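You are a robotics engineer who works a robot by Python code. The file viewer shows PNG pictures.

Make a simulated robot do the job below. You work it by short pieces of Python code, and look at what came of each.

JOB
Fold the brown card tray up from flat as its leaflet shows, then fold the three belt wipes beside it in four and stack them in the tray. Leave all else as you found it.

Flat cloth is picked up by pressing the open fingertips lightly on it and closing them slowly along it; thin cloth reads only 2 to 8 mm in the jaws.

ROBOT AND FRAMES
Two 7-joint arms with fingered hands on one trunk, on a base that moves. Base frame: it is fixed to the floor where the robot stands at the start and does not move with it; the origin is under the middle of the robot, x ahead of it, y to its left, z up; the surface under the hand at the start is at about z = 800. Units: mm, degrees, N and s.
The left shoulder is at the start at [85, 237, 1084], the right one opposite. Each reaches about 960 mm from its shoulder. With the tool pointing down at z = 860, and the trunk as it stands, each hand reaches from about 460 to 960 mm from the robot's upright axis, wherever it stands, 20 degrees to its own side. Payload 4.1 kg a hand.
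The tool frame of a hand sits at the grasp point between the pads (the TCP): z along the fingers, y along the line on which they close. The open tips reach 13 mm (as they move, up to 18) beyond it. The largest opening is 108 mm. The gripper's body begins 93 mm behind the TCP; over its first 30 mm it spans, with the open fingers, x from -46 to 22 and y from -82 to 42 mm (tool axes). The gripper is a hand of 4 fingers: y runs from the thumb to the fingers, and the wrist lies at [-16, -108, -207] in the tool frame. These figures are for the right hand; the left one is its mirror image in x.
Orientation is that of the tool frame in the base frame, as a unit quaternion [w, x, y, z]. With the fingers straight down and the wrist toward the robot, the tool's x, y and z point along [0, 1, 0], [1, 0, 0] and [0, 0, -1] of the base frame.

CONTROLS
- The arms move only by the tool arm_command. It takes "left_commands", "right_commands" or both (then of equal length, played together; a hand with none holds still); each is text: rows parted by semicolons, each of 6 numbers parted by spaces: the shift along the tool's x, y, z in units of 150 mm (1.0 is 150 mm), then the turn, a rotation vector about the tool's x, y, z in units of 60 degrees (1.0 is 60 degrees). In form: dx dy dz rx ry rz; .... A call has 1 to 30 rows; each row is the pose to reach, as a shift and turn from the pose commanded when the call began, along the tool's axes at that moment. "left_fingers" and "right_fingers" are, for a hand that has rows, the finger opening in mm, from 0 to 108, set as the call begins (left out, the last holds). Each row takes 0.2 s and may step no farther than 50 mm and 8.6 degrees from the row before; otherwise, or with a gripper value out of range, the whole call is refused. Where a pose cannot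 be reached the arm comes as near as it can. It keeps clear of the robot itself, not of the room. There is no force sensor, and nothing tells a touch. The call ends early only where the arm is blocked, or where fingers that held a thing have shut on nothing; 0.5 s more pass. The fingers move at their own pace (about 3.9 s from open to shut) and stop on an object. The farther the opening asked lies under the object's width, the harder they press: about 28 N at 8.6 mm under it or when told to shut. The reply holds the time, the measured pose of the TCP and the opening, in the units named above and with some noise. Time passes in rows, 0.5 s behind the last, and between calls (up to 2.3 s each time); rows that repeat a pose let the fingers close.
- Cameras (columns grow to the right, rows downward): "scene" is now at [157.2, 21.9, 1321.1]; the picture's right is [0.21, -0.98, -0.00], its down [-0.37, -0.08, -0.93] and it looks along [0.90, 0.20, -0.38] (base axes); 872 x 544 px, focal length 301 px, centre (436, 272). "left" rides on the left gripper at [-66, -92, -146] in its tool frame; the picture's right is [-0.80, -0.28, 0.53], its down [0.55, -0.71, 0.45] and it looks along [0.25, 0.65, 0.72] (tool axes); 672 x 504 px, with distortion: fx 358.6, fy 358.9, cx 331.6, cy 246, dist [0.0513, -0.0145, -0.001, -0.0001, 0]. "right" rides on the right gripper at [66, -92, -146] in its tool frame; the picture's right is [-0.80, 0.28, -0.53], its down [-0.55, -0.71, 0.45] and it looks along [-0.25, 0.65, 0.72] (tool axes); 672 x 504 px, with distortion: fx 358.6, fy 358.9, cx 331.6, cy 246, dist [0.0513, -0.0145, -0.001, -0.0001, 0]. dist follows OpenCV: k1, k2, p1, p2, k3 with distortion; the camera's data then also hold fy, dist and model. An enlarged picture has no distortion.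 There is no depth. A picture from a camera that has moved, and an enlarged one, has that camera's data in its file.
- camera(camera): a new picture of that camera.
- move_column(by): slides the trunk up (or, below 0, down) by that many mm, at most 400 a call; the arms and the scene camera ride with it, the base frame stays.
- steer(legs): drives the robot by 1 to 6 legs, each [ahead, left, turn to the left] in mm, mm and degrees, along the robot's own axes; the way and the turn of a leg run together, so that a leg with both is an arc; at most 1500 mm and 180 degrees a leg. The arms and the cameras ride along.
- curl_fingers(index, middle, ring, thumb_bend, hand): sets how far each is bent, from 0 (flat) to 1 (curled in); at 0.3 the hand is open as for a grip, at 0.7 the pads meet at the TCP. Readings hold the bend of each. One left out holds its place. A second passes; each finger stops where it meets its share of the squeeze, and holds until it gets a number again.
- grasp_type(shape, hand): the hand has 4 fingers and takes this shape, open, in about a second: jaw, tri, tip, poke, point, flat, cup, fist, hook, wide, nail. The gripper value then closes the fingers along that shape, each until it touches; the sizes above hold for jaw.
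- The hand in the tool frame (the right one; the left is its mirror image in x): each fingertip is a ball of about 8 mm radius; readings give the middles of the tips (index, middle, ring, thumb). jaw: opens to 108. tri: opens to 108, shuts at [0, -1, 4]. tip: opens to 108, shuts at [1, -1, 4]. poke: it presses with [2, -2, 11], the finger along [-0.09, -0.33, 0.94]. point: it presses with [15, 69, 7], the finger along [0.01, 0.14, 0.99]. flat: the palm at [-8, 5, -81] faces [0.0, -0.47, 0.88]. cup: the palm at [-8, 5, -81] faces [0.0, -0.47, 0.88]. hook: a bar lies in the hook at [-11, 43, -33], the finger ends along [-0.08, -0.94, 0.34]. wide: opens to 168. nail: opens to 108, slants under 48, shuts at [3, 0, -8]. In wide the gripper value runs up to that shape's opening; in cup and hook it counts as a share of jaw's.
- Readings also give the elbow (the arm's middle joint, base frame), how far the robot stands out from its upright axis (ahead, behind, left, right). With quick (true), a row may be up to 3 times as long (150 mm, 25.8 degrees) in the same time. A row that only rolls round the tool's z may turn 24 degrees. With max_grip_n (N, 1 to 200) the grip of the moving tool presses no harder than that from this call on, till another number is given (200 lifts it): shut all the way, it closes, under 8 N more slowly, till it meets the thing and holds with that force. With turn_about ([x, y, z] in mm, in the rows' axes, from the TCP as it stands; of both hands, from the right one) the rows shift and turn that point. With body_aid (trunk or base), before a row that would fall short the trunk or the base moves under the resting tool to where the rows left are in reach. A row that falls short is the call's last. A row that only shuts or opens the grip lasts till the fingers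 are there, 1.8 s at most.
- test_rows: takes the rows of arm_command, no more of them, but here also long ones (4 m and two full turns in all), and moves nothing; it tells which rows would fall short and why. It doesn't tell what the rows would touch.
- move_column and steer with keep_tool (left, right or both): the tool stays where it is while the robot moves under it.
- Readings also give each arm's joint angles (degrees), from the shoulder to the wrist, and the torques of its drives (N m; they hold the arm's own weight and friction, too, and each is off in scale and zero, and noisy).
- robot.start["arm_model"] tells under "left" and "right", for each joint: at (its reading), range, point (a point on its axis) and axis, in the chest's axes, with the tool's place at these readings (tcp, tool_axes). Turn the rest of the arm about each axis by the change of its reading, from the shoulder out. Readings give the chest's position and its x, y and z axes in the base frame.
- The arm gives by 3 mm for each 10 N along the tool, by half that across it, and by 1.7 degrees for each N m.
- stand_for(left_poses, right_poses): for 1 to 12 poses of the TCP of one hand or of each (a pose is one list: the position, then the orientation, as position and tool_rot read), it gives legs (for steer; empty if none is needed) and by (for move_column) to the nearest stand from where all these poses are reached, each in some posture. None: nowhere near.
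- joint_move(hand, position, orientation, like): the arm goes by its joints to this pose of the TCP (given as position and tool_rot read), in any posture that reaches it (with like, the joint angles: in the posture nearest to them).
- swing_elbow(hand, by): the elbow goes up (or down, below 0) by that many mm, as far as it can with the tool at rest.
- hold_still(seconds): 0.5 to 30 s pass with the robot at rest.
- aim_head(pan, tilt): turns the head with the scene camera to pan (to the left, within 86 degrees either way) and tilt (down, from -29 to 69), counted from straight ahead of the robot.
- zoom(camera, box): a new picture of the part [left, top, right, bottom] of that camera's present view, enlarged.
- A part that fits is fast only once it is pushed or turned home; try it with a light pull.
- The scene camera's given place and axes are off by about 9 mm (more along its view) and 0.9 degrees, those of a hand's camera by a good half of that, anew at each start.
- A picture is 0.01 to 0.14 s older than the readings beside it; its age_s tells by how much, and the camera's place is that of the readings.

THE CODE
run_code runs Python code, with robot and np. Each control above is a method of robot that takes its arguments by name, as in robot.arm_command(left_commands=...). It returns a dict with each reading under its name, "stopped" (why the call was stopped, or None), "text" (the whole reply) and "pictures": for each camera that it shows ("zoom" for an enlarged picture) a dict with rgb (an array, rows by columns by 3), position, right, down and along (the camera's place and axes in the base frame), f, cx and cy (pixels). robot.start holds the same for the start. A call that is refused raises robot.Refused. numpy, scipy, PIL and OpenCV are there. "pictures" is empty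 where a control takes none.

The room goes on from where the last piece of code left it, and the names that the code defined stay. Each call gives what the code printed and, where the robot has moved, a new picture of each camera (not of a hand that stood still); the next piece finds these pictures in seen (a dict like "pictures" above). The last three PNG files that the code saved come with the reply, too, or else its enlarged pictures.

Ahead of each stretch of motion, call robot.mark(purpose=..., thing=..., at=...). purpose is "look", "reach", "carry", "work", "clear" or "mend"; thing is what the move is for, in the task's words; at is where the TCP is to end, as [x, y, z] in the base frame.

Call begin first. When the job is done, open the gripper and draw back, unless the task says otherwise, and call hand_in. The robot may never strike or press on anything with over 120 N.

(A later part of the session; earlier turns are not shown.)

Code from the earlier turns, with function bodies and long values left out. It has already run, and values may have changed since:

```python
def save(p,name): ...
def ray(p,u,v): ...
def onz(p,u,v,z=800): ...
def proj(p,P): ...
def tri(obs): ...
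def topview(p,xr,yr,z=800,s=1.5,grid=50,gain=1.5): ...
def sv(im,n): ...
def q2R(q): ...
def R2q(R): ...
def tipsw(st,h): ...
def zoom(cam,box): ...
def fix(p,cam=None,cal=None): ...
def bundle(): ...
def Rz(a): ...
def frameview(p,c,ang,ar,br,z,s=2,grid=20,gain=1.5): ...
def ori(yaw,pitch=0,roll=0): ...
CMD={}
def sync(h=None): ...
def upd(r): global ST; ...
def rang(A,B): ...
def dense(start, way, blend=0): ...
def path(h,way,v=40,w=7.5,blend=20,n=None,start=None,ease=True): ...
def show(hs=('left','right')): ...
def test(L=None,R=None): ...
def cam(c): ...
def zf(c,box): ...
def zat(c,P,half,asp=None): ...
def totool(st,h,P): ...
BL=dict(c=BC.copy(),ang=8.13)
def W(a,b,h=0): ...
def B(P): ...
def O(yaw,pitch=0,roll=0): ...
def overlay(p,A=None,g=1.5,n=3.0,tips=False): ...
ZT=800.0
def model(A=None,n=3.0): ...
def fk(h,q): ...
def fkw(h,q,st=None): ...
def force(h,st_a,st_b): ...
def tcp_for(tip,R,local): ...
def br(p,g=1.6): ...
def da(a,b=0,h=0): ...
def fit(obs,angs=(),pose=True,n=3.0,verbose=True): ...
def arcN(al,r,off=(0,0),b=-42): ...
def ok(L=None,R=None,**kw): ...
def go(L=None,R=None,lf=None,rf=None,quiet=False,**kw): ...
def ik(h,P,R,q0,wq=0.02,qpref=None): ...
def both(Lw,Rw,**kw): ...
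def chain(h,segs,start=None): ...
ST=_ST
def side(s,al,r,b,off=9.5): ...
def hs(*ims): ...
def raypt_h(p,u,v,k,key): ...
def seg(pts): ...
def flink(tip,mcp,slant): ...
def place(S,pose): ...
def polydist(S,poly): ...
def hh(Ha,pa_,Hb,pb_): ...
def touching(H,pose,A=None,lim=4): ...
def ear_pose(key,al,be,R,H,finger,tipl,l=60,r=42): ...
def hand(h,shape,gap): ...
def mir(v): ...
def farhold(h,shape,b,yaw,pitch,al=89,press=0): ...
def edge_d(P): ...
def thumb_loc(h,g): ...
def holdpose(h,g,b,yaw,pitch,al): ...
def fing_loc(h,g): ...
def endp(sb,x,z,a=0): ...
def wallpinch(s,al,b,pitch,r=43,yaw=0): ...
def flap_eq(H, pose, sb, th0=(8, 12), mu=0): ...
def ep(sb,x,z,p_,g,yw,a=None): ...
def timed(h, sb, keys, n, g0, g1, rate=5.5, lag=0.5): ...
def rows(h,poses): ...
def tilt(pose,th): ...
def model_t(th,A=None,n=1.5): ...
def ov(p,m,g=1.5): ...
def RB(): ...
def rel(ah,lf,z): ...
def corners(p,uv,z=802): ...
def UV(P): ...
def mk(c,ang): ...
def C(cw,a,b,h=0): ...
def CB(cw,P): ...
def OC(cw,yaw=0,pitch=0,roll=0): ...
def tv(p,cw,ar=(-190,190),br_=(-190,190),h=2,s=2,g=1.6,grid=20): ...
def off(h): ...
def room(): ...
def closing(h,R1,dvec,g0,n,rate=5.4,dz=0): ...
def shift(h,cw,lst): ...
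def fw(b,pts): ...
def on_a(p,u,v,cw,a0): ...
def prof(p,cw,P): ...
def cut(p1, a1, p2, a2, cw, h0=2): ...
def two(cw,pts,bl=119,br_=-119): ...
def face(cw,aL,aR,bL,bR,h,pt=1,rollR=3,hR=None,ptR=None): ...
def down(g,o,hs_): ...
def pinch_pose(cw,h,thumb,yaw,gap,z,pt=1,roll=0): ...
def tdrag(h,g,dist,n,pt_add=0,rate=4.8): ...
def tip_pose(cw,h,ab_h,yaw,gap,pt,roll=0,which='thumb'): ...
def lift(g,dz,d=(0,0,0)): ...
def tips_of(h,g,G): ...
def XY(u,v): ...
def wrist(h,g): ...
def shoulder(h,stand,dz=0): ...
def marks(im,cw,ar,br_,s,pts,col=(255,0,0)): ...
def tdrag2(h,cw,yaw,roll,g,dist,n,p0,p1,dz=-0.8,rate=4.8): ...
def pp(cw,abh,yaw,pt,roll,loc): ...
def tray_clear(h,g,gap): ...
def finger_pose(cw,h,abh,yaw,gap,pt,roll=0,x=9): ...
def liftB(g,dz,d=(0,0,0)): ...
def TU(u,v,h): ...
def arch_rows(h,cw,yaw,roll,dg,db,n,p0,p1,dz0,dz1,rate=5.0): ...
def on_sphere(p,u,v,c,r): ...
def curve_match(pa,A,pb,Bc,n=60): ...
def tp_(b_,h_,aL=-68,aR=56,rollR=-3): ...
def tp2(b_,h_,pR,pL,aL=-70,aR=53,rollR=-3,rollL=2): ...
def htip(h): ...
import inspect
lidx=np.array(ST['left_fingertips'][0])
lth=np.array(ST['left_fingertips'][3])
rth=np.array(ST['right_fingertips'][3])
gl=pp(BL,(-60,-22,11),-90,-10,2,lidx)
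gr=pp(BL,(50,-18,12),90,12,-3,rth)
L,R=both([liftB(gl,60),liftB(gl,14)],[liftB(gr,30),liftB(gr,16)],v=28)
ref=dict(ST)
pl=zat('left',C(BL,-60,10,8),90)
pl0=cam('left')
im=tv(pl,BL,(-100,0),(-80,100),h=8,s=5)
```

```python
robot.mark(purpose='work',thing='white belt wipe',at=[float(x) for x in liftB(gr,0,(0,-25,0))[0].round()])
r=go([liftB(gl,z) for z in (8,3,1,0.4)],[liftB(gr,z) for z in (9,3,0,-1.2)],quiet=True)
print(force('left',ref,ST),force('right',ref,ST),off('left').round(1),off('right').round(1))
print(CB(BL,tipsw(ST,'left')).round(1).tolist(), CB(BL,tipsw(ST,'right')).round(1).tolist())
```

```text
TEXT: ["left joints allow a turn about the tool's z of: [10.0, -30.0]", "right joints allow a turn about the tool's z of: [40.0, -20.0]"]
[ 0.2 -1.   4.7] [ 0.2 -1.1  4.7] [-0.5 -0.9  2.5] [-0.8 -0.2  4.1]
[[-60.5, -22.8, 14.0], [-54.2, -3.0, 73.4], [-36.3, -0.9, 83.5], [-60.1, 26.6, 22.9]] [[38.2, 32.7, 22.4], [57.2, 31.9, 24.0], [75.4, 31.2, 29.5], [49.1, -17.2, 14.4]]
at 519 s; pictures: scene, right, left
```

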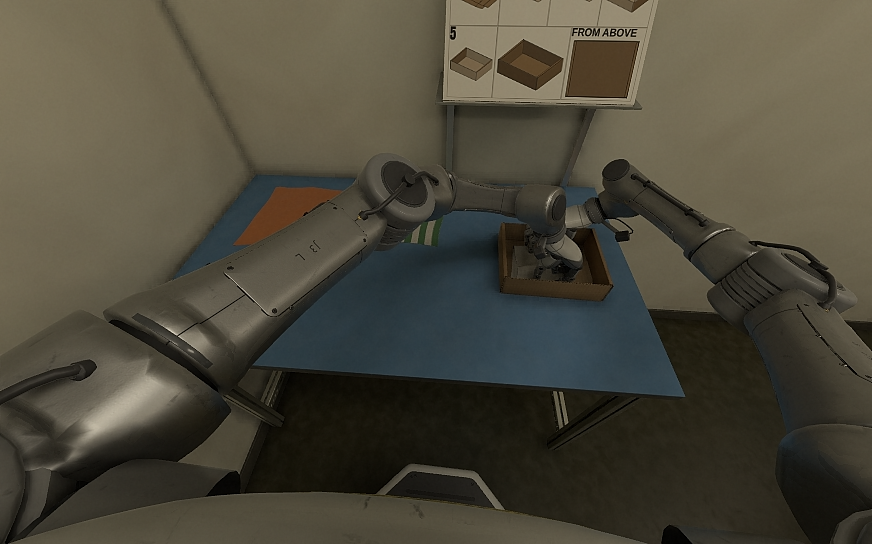

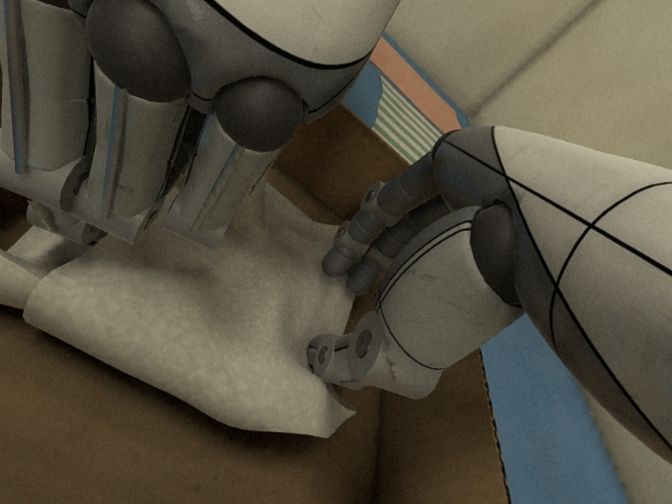

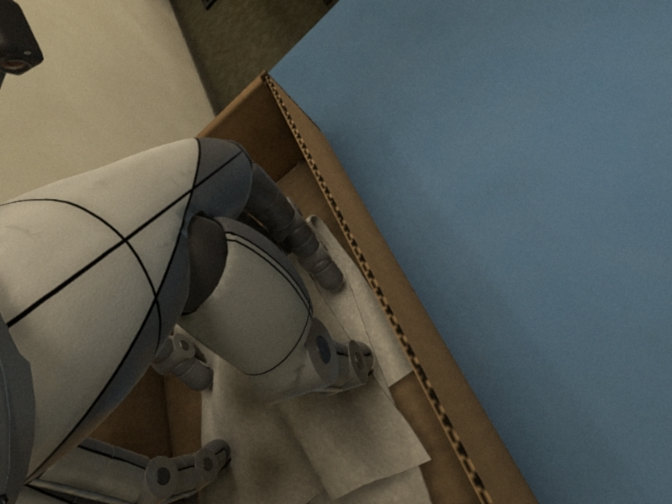

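```python
n=6
L=shift('left',BL,[(-3*i/n,-30*i/n,0.8) for i in range(1,n+1)]); R=shift('right',BL,[(0,-18*i/n,0.8) for i in range(1,n+1)])
r=go(L,R,quiet=True)
print(force('left',ref,ST),force('right',ref,ST),off('left').round(1),off('right').round(1))
pl0=cam('left'); pr0=cam('right'); ps=zat('scene',C(BL,0,10,10),130)
sv(hs(tv(pl0,BL,(-110,110),(-120,120),h=6,s=3),tv(pr0,BL,(-110,110),(-120,120),h=10,s=3,g=2)),'b.png'); sv(br(ps),'c.png')
```

```text
TEXT: ["left joints allow a turn about the tool's z of: [0.0, -30.0]", "right joints allow a turn about the tool's z of: [40.0, -20.0]"]
[0.2 2.  5.5] [-1.   1.9  5.4] [-0.4 -0.2  1.3] [-1.3  1.6  3.2]
at 521 s; pictures: scene, right, left, b.png, c.png
```

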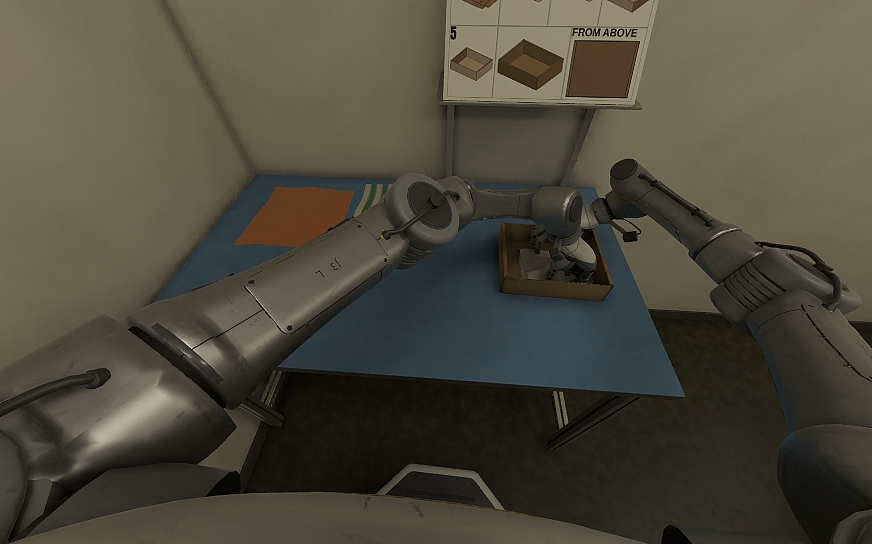

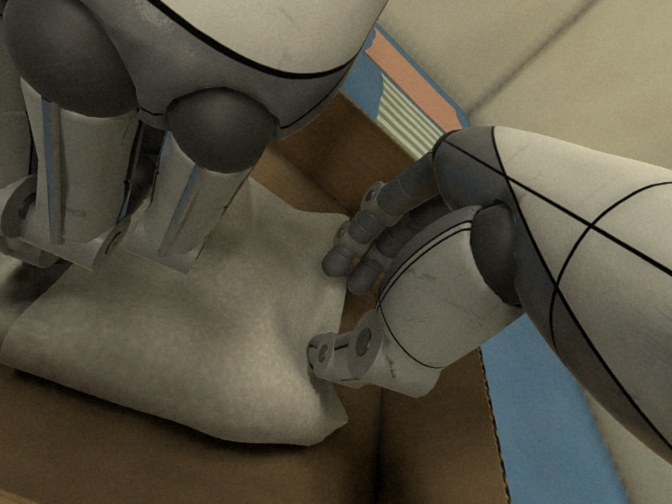

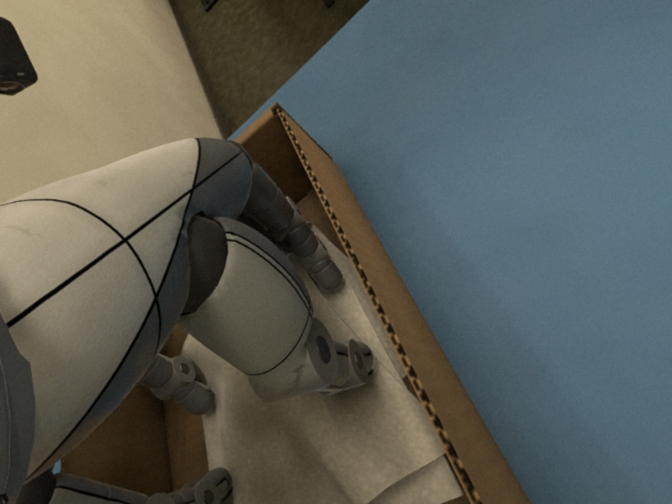

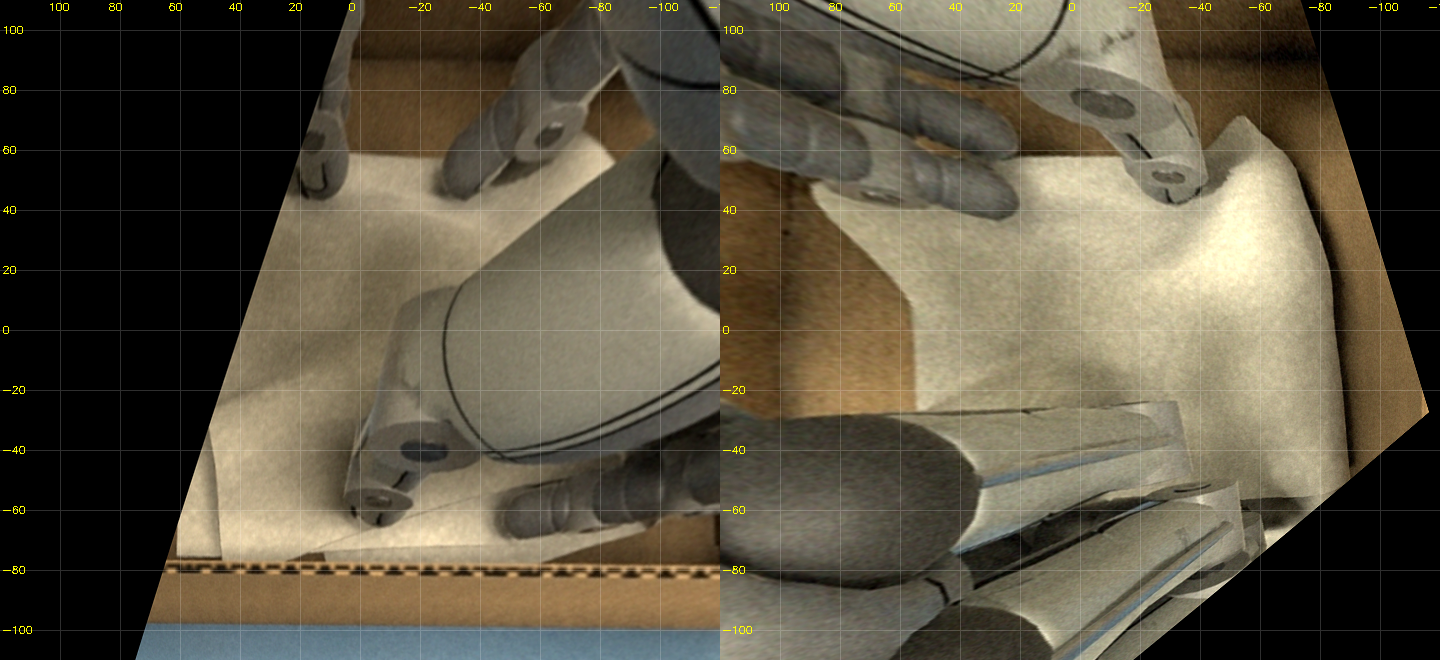

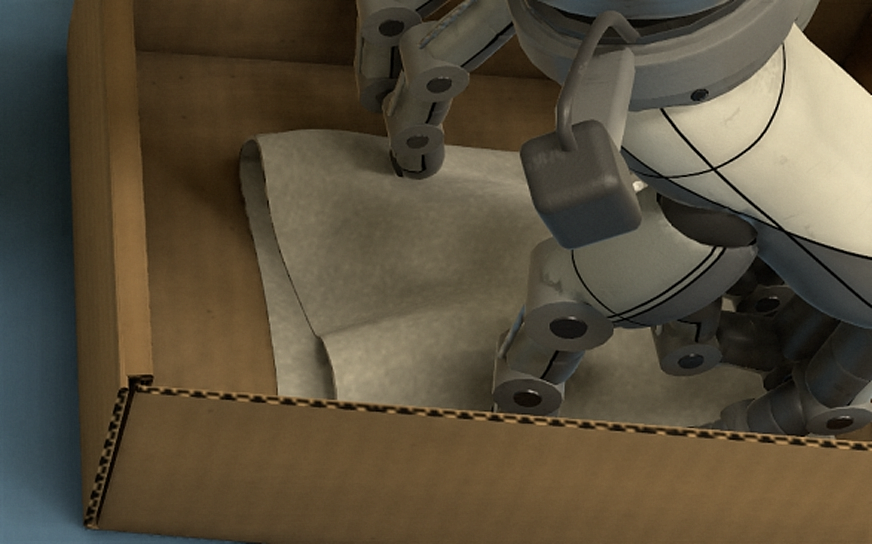

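```python
ridx=np.array(ST['right_fingertips'][0])
gl2=pp(BL,(-60,46,11),-90,10,2,lth); gr2=pp(BL,(40,46,11),90,-13,-6,ridx)
for h,g in (('left',gl2),('right',gr2)):
    print(h,CB(BL,g[0]+np.array(ST[h+'_fingertips'])@g[1].T).round().tolist(),tray_clear(h,g,34))
Lw=[liftB(CMD['left'],22),liftB(gl2,30,(0,-20,0)),liftB(gl2,26)]; Rw=[liftB(CMD['right'],26),liftB(gr2,38,(0,-14,0)),liftB(gr2,34)]
L,R=both(Lw,Rw,v=22,blend=10)
print(len(L),ok(L,R),[round(hh(hand('left','jaw',34),a,hand('right','jaw',34),b)) for a,b in zip(L,R)],[min(tray_clear('left',a,34).values()) for a in L],[min(tray_clear('right',a,34).values()) for a in R])
```

```text
left [[-62.0, -3.0, 19.0], [-54.0, 35.0, 68.0], [-36.0, 41.0, 77.0], [-60.0, 46.0, 11.0]] {'near': 13, 'far': 119, 'left': 34, 'right': 88, 'floor': 3}
right [[40.0, 46.0, 11.0], [59.0, 46.0, 14.0], [77.0, 48.0, 20.0], [51.0, -2.0, 25.0]] {'near': 110, 'far': 11, 'left': 33, 'right': 102, 'floor': 4}
6 (True, ['every row is in reach']) [44, 47, 44, 42, 41, 41] [11, 13, 14, 15, 15, 15] [11, 11, 11, 11, 11, 11]
at 521 s; pictures: scene
```

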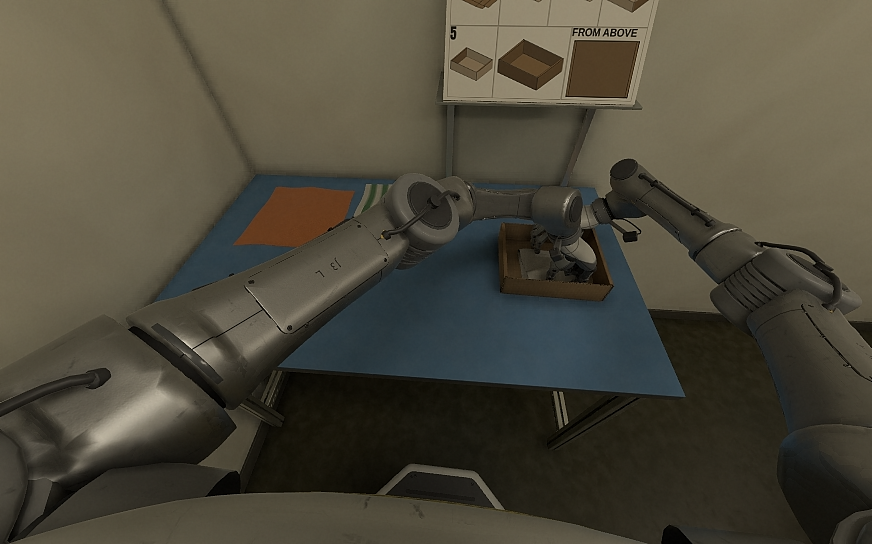

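```python
robot.mark(purpose='mend',thing='white belt wipe',at=[float(x) for x in Rw[-1][0].round()])
r=go(L,R,quiet=True); ref=dict(ST)
def look3(h1=6,h2=10):
    pl0=cam('left'); pr0=cam('right'); ps=zat('scene',C(BL,0,10,10),130)
    a=tv(pl0,BL,(-110,110),(-120,120),h=h1,s=3); b=tv(pr0,BL,(-110,110),(-120,120),h=h2,s=3,g=2)
    for im in (a,b): marks(im,BL,(-110,110),(-120,120),3,[tipsw(ST,'left')[0],tipsw(ST,'left')[3],tipsw(ST,'right')[0],tipsw(ST,'right')[3]])
    sv(hs(a,b),'b.png'); sv(hs(br(ps),tv(ps,BL,(-80,100),(-80,120),h=8,s=3)),'c.png')
look3()
```

```text
TEXT: ["left joints allow a turn about the tool's z of: [40.0, -60.0]", "right joints allow a turn about the tool's z of: [80.0, -50.0]"]
at 523 s; pictures: scene, right, left, b.png, c.png
```

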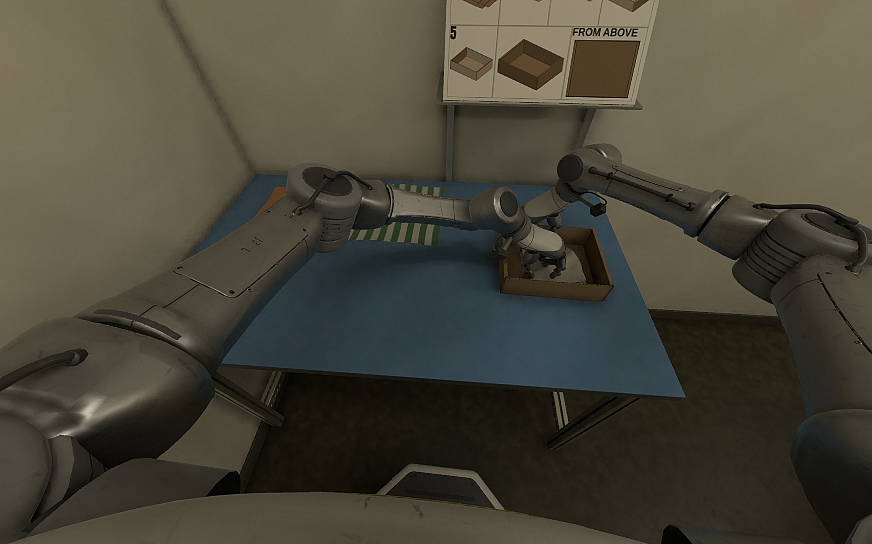

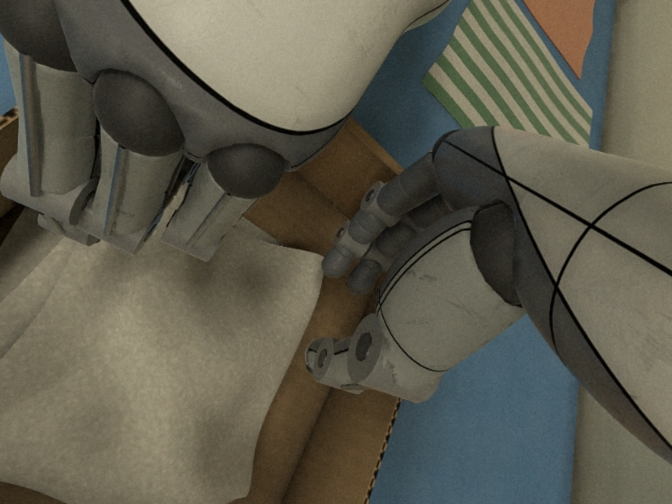

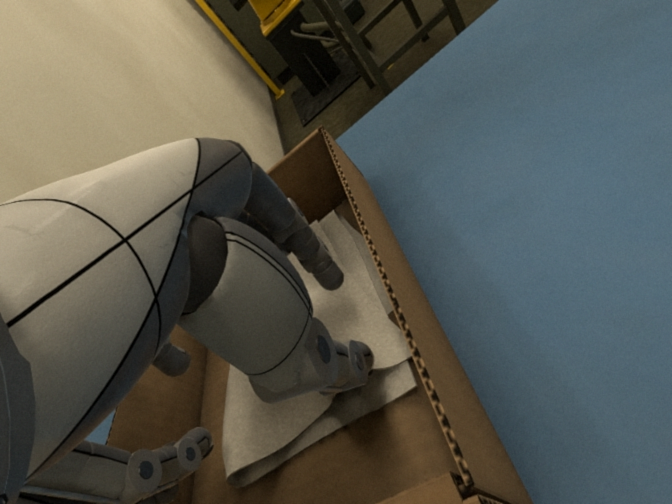

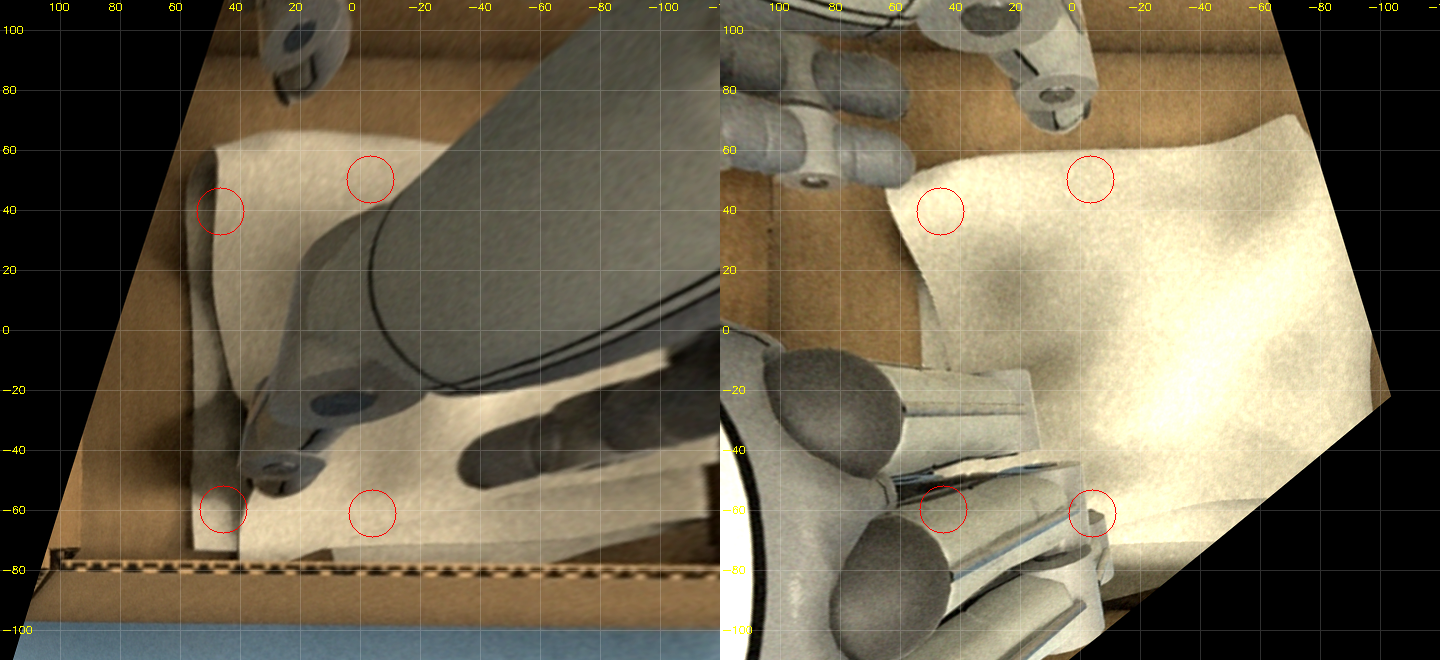

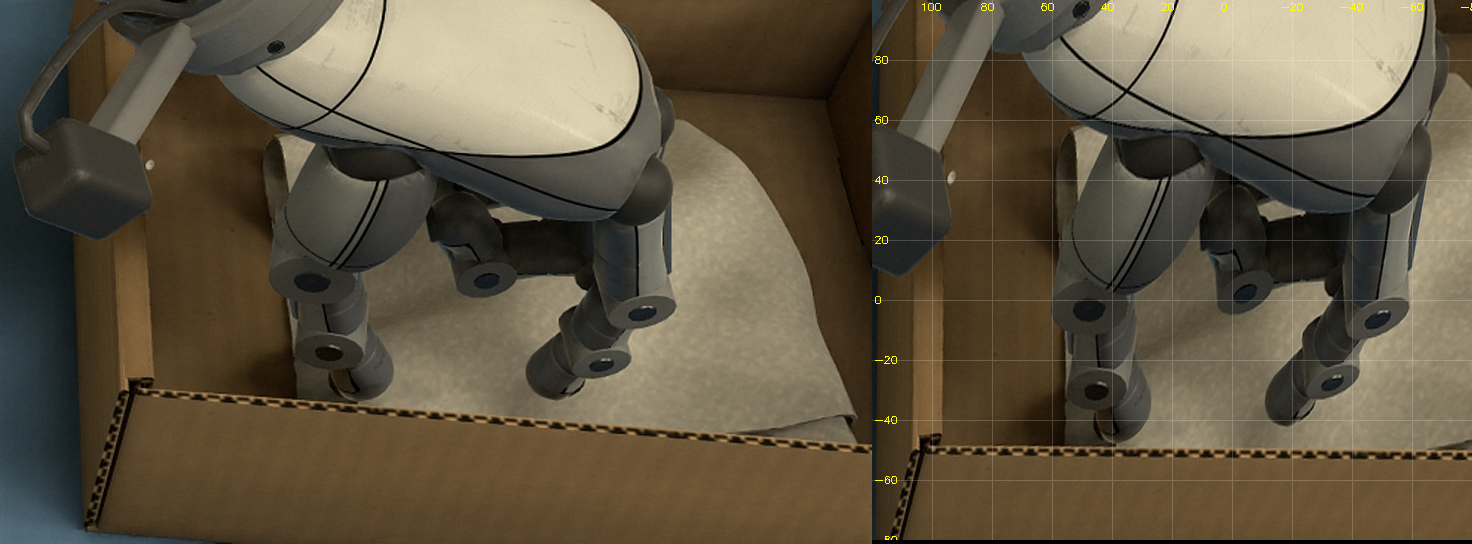

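```python
gl2=pp(BL,(-45,48,11),-90,10,2,lth); gr2=pp(BL,(38,49,11),90,-13,-6,ridx)
print(hh(hand('left','jaw',34),gl2,hand('right','jaw',34),gr2))
oL,oR=off('left'),off('right'); print(oL,oR)
r=go([liftB(gl2,18,(-4,0,0)),liftB(gl2,9),liftB(gl2,3),liftB(gl2,0.5),liftB(gl2,-0.3)],[liftB(gr2,z) for z in (24,13,5,0,-1.8)],quiet=True)
print(force('left',ref,ST),force('right',ref,ST),off('left').round(1),off('right').round(1))
print(CB(BL,tipsw(ST,'left')).round(1).tolist(), CB(BL,tipsw(ST,'right')).round(1).tolist())
look3()
```

```text
23.79439617419657
[ 0.4393379  -0.61197722 -0.47996709] [-0.58321874  0.50536417  0.5282628 ]
TEXT: ["left joints allow a turn about the tool's z of: [30.0, -60.0]", "right joints allow a turn about the tool's z of: [90.0, -50.0]"]
[0.2 0.5 4.8] [-0.4  0.9  1.9] [-0.2 -0.2  2.5] [-0.9  0.4  1.3]
[[-46.6, -1.7, 19.8], [-39.4, 36.9, 70.8], [-21.5, 42.1, 79.6], [-45.2, 47.8, 13.3]] [[37.2, 44.8, 12.9], [56.1, 45.3, 15.7], [73.0, 44.2, 20.3], [45.8, 9.1, 25.2]]
at 525 s; pictures: scene, right, left, b.png, c.png
```

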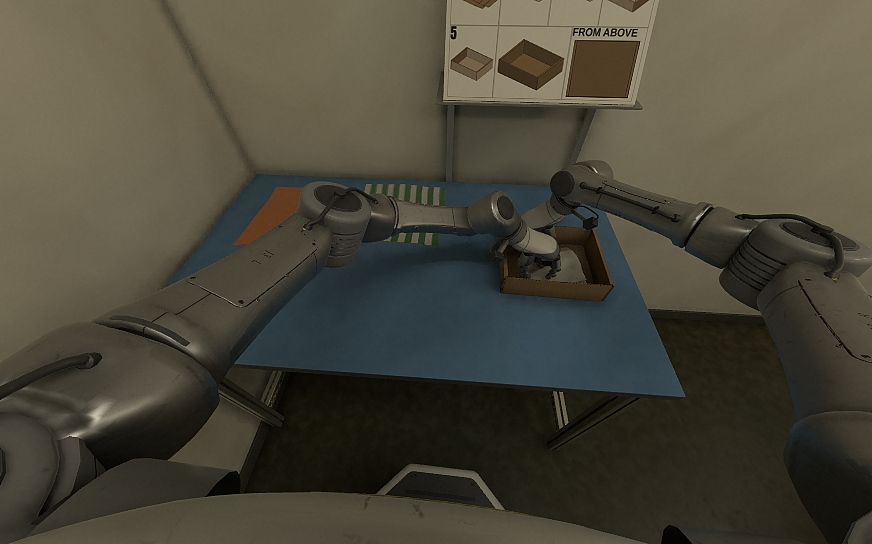

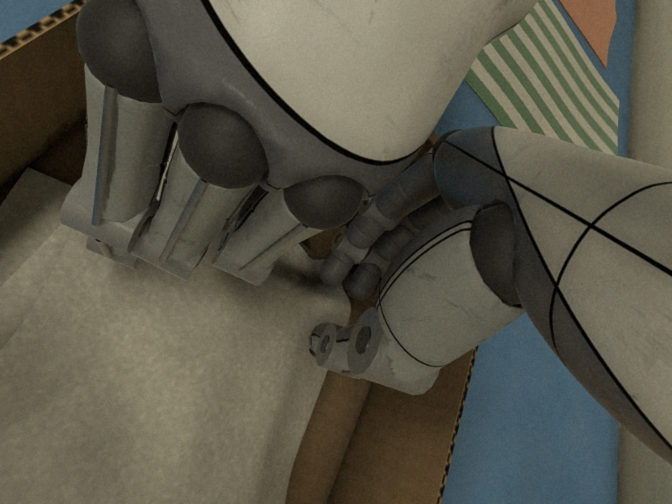

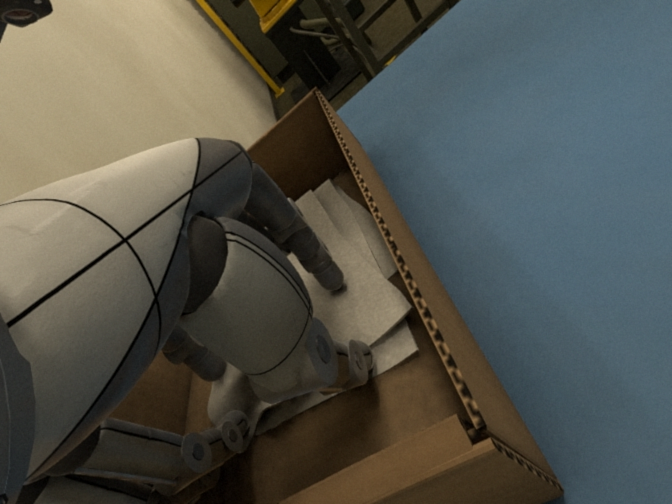

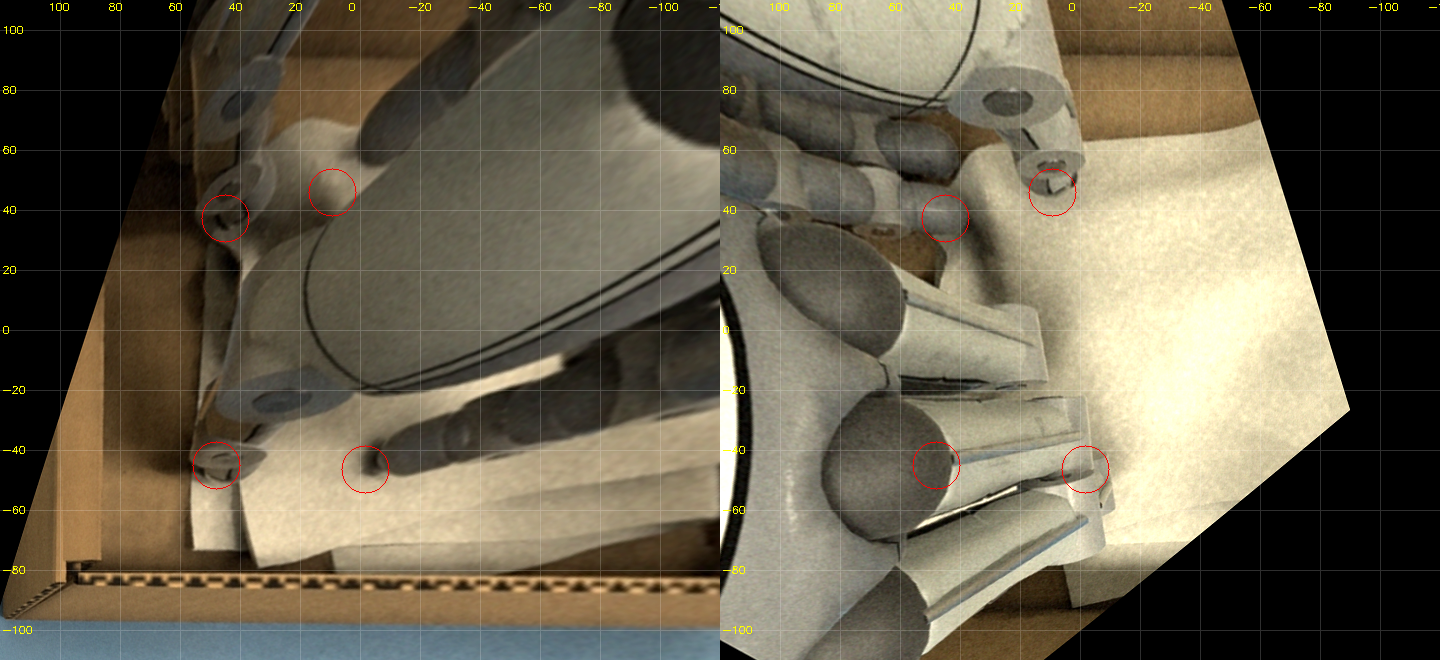

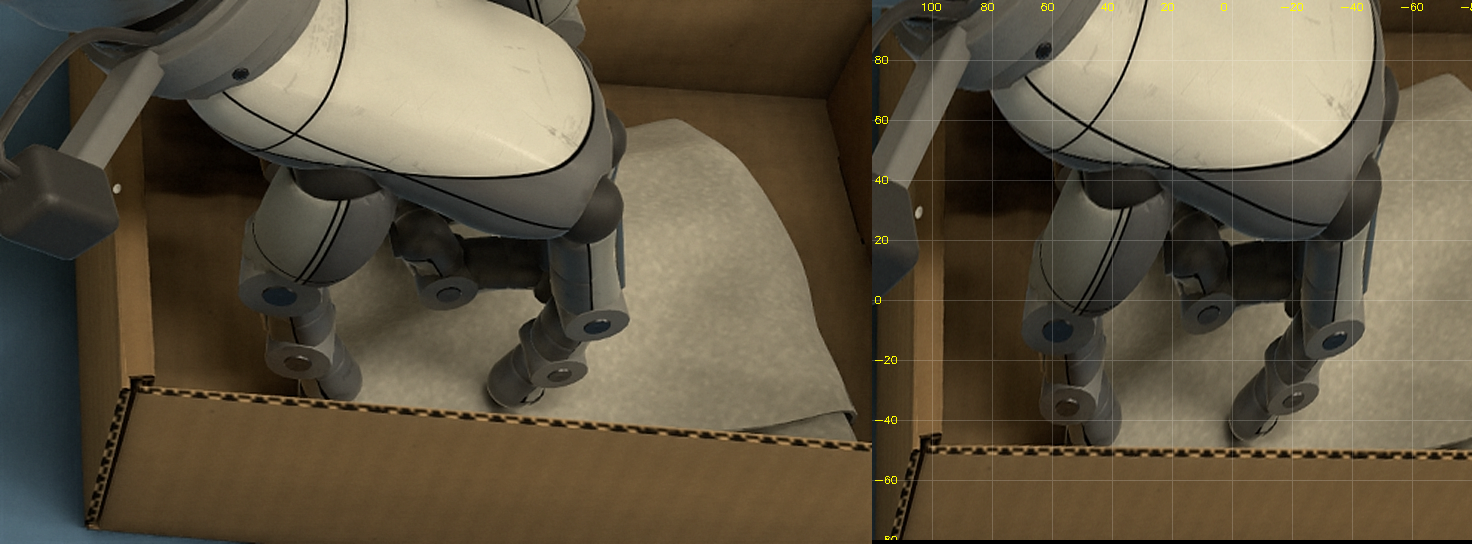

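```python
print(ST['right_finger_gap'],ST['right_fingertips'])
n=5
L=shift('left',BL,[(-7*i/n,-22*i/n,0.7) for i in range(1,n+1)]); R=shift('right',BL,[(-5*i/n,-9*i/n,0) for i in range(1,n+1)])
robot.mark(purpose='work',thing='white belt wipe',at=[float(x) for x in L[-1][0].round()])
r=go(L,R,quiet=True)
print(force('left',ref,ST),force('right',ref,ST),off('left').round(1),off('right').round(1))
print(CB(BL,tipsw(ST,'left')).round(1).tolist(), CB(BL,tipsw(ST,'right')).round(1).tolist())
look3()
```

```text
31.7 [[8.8, 20.7, 3.6], [-10.3, 20.5, 2.8], [-27.5, 18.5, 0.4], [-0.2, -16.9, 0.5]]
TEXT: ["left joints allow a turn about the tool's z of: [20.0, -50.0]", "right joints allow a turn about the tool's z of: [80.0, -50.0]"]
[0.9 3.5 5.9] [-0.2  1.4  2.1] [0.5 0.7 1.9] [-1.   0.5  2.1]
[[-52.8, -22.9, 19.9], [-45.6, 15.6, 70.9], [-27.7, 20.8, 79.8], [-51.0, 28.1, 13.2]] [[33.1, 32.7, 14.0], [51.0, 32.9, 15.2], [67.5, 28.9, 23.1], [41.8, -3.5, 24.2]]
at 527 s; pictures: scene, right, left, b.png, c.png
```

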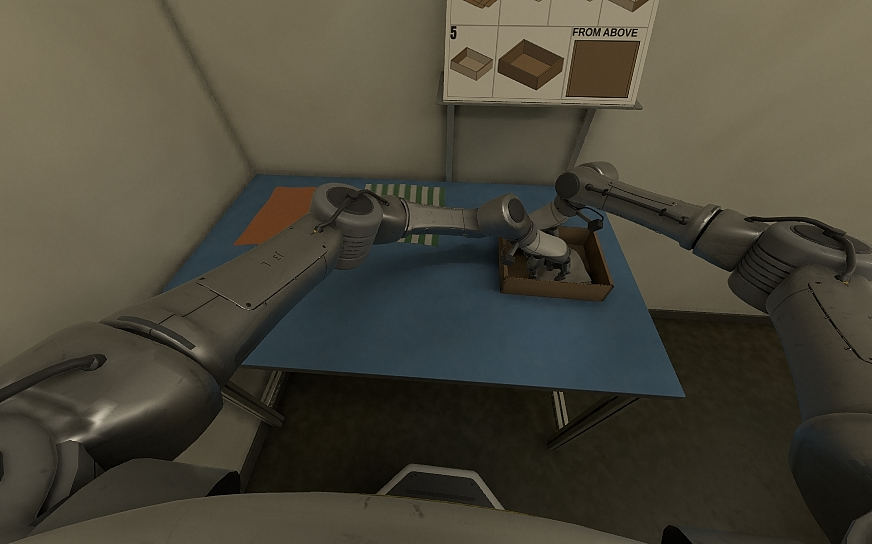

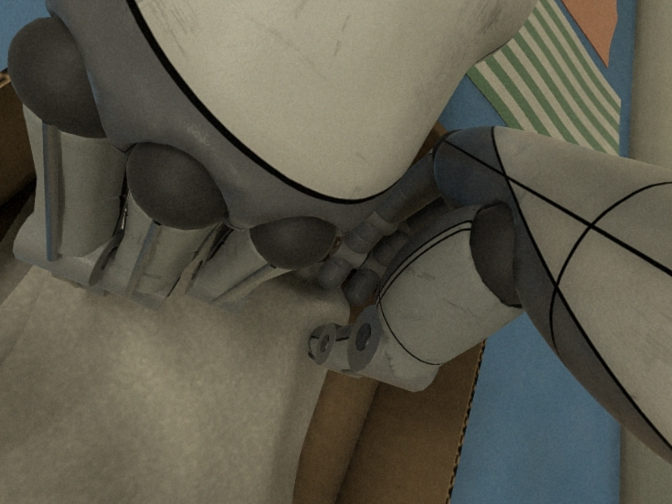

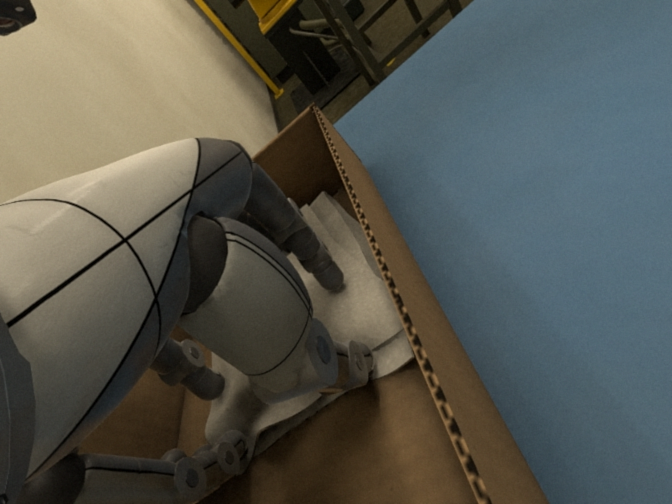

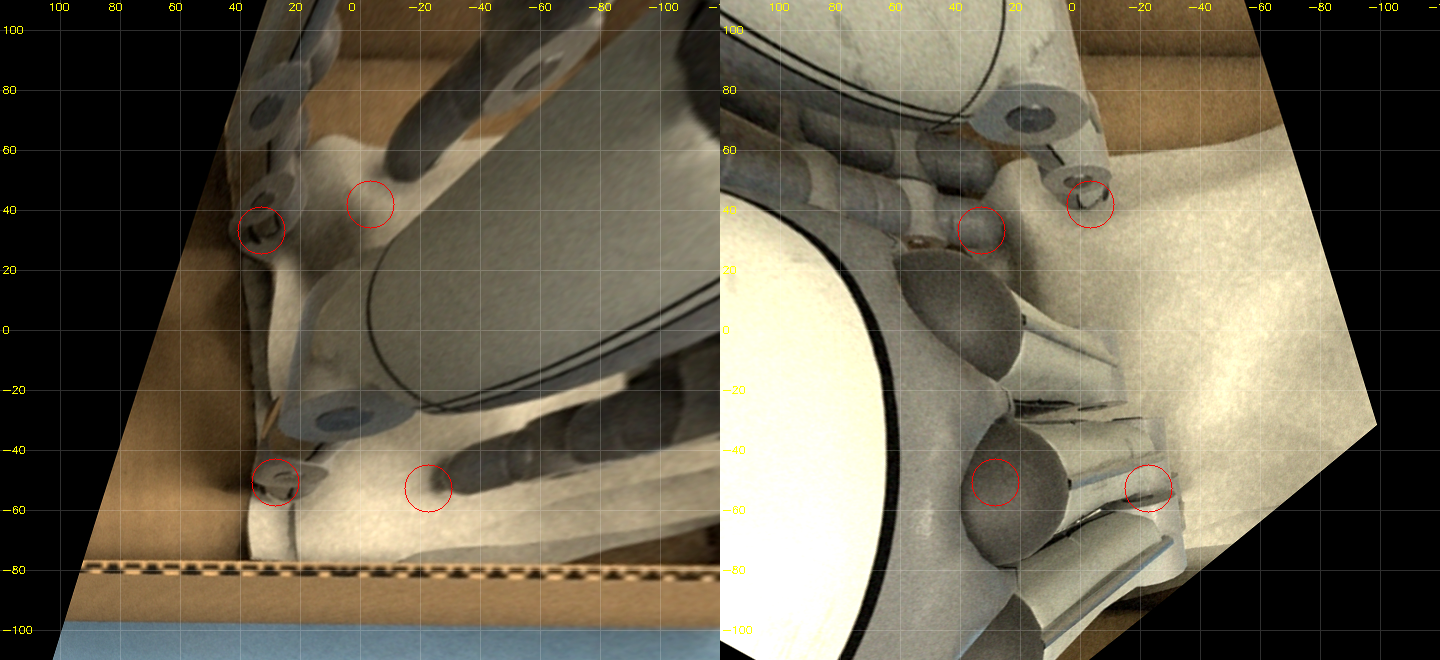

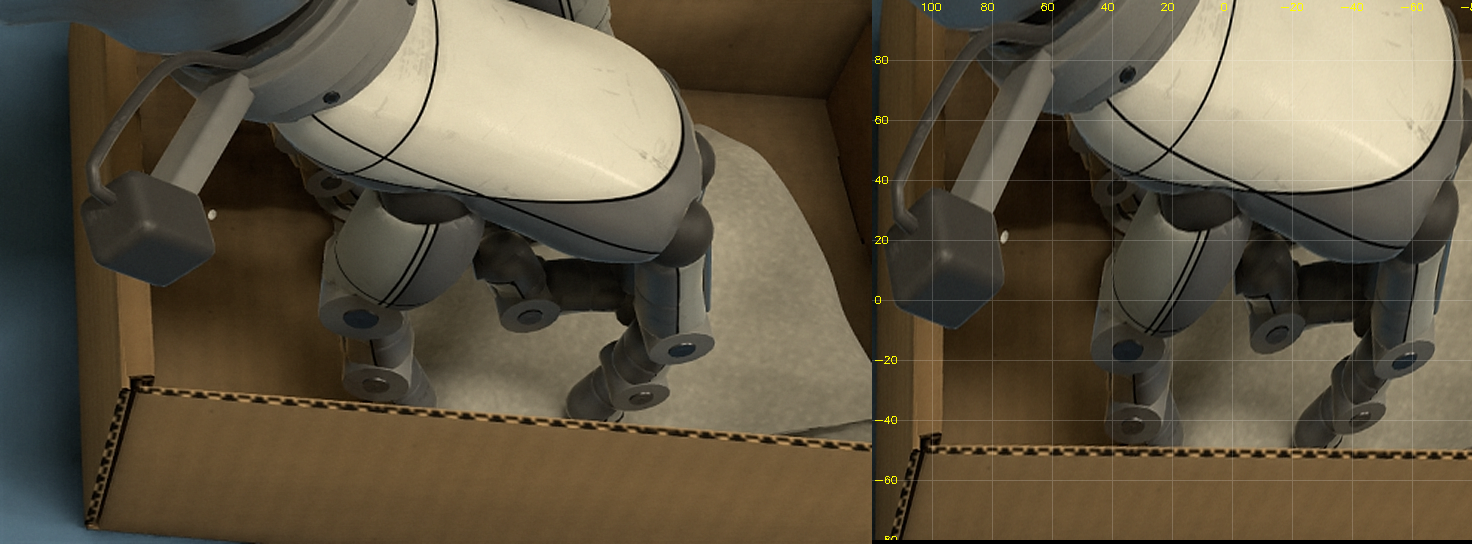

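```python
pl=zat('left',C(BL,-65,-20,8),90); pr=zat('right',C(BL,-75,-20,8),70); ps=zat('scene',C(BL,0,-60,10),90)
sv(hs(br(pl),br(pr,2.2)),'a.png'); sv(br(ps),'c.png')
print(ST['right_finger_gap'],ST['right_fingertips'])
```

```text
20.9 [[8.0, 17.4, 4.1], [-9.9, 17.4, 4.9], [-27.1, 11.8, -0.1], [-1.0, -20.2, 3.1]]
at 527 s; pictures: a.png, c.png
```

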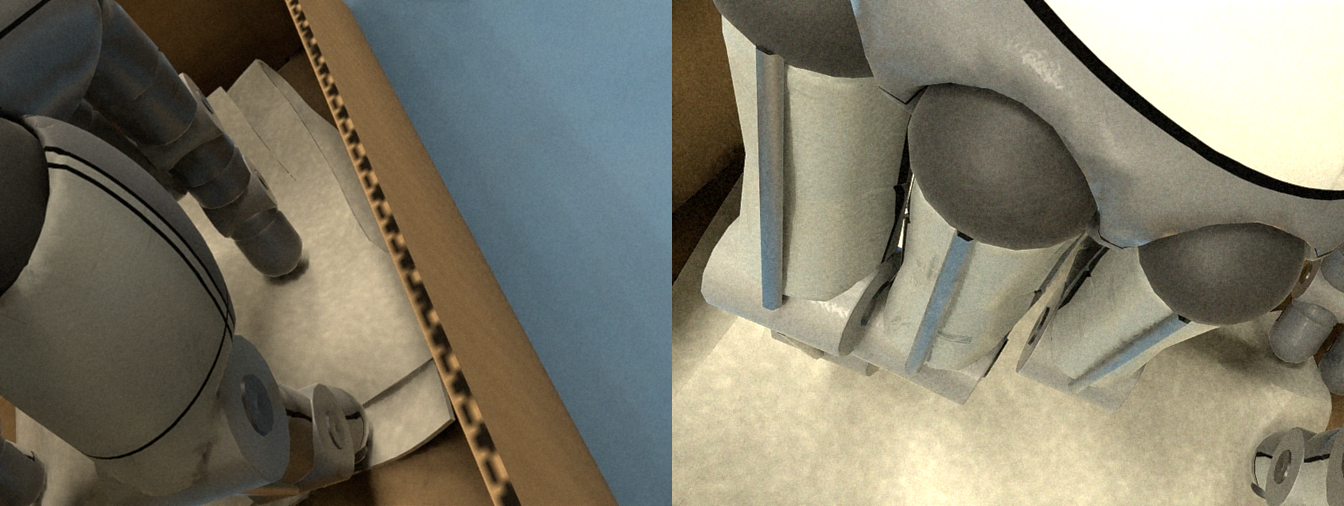

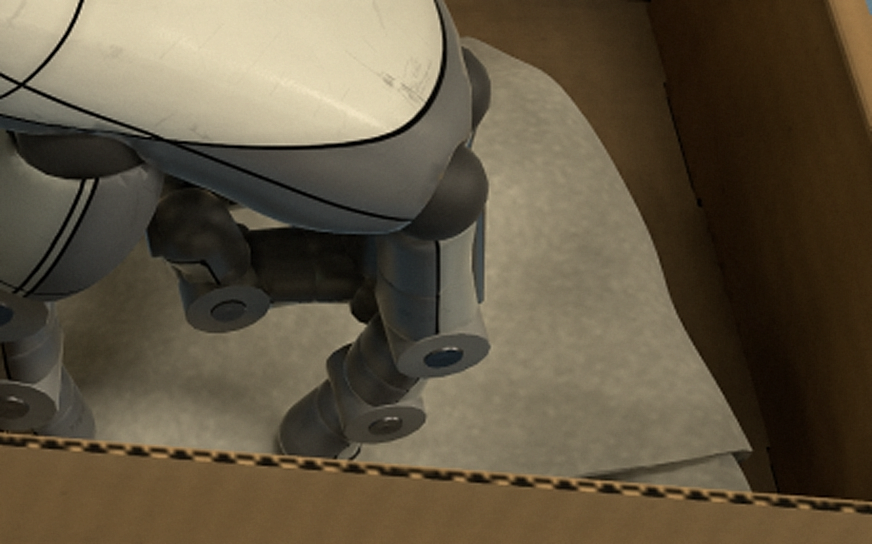

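```python
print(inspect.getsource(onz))
for px,h in (((750,452),15),((738,458),12),((752,490),6),((768,450),3),((700,205),3),((470,40),12),((670,305),15)):
    print(px,CB(BL,onz(ps,px,ZT+h)).round())
ps2=zat('scene',C(BL,0,10,10),130)
print('before',CB(BL,onz(ps2,(857,415),ZT+15)).round(),CB(BL,onz(ps2,(680,120),ZT+12)).round(),CB(BL,onz(ps2,(818,325),ZT+15)).round())
for px,h in (((258,60),12),((385,248),5),((455,420),5),((435,358),8)): print(px,CB(BL,onz(pl,px,ZT+h)).round())
```

```text
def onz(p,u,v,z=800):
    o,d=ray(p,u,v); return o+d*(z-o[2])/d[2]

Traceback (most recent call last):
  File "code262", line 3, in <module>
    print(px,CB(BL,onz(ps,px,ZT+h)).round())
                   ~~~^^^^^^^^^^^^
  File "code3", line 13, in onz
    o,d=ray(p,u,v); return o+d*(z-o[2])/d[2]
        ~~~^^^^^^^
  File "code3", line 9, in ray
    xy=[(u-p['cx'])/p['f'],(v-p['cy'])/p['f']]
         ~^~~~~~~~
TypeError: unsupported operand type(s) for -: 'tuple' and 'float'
at 527 s; pictures: none, as the robot has not moved
```

```python
def ab(p,px,h,cw=None): return CB(cw or BL,onz(p,px[0],px[1],ZT+h)).round()[0][:2]
for px,h in (((750,452),15),((738,458),12),((752,490),6),((768,450),3),((700,205),3),((470,40),12),((670,305),15)): print(px,ab(ps,px,h))
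ps2=zat('scene',C(BL,0,10,10),130)
print('before',ab(ps2,(857,415),15),ab(ps2,(680,120),12),ab(ps2,(818,325),15))
for px,h in (((258,60),12),((385,248),5),((455,420),5),((435,358),8)): print(px,ab(pl,px,h))
```

```text
(750, 452) [ -46. -111.]
(738, 458) [ -45. -110.]
(752, 490) [ -48. -114.]
(768, 450) [ -35. -121.]
(700, 205) [  32. -122.]
(470, 40) [ 69. -77.]
(670, 305) [  -8. -103.]
before [-46. -99.] [ 71. -71.] [-13. -95.]
(258, 60) [ -63. -119.]
(385, 248) [-77. -15.]
(455, 420) [-76.  36.]
(435, 358) [-78.  23.]
at 527 s; pictures: 1458_zoom.png
```

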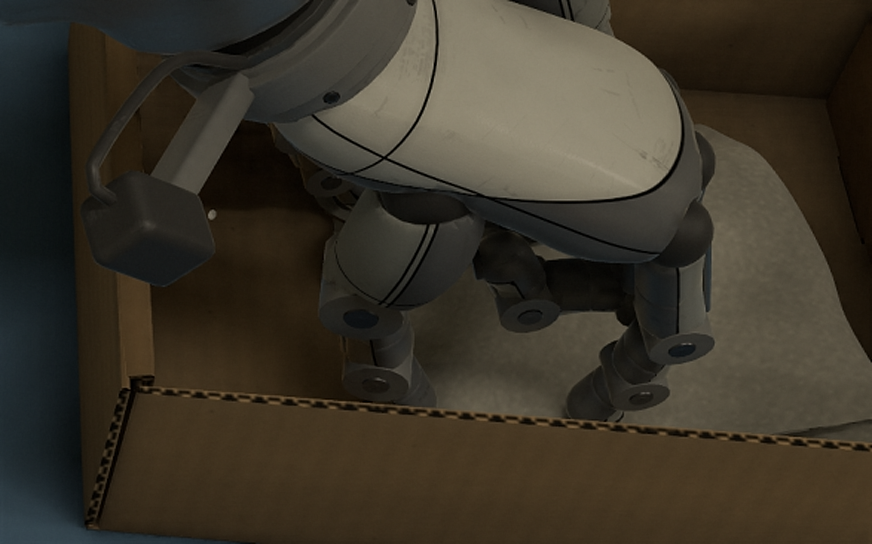

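```python
n=4
L=shift('left',BL,[(-2*i/n,-18*i/n,0.6) for i in range(1,n+1)]); R=shift('right',BL,[(-1*i/n,-3*i/n,0.3) for i in range(1,n+1)])
r=go(L,R,quiet=True)
print(force('left',ref,ST),force('right',ref,ST),off('left').round(1),off('right').round(1))
print(CB(BL,tipsw(ST,'left')).round(1).tolist(), CB(BL,tipsw(ST,'right')).round(1).tolist())
look3(); ps=zat('scene',C(BL,0,-60,10),90); sv(br(ps),'a.png')
```

```text
TEXT: ["left joints allow a turn about the tool's z of: [20.0, -50.0]", "right joints allow a turn about the tool's z of: [70.0, -50.0]"]
[0.9 2.5 4.3] [-0.7  0.4  2.1] [0.6 0.4 1.5] [-1.1  0.6  1. ]
[[-54.7, -41.2, 20.1], [-47.6, -2.6, 71.1], [-29.7, 2.6, 80.0], [-52.1, 8.7, 13.8]] [[30.6, 28.5, 13.4], [50.0, 28.8, 15.3], [66.4, 25.2, 22.4], [41.0, -5.6, 23.4]]
at 528 s; pictures: scene, right, left, b.png, c.png, a.png
```

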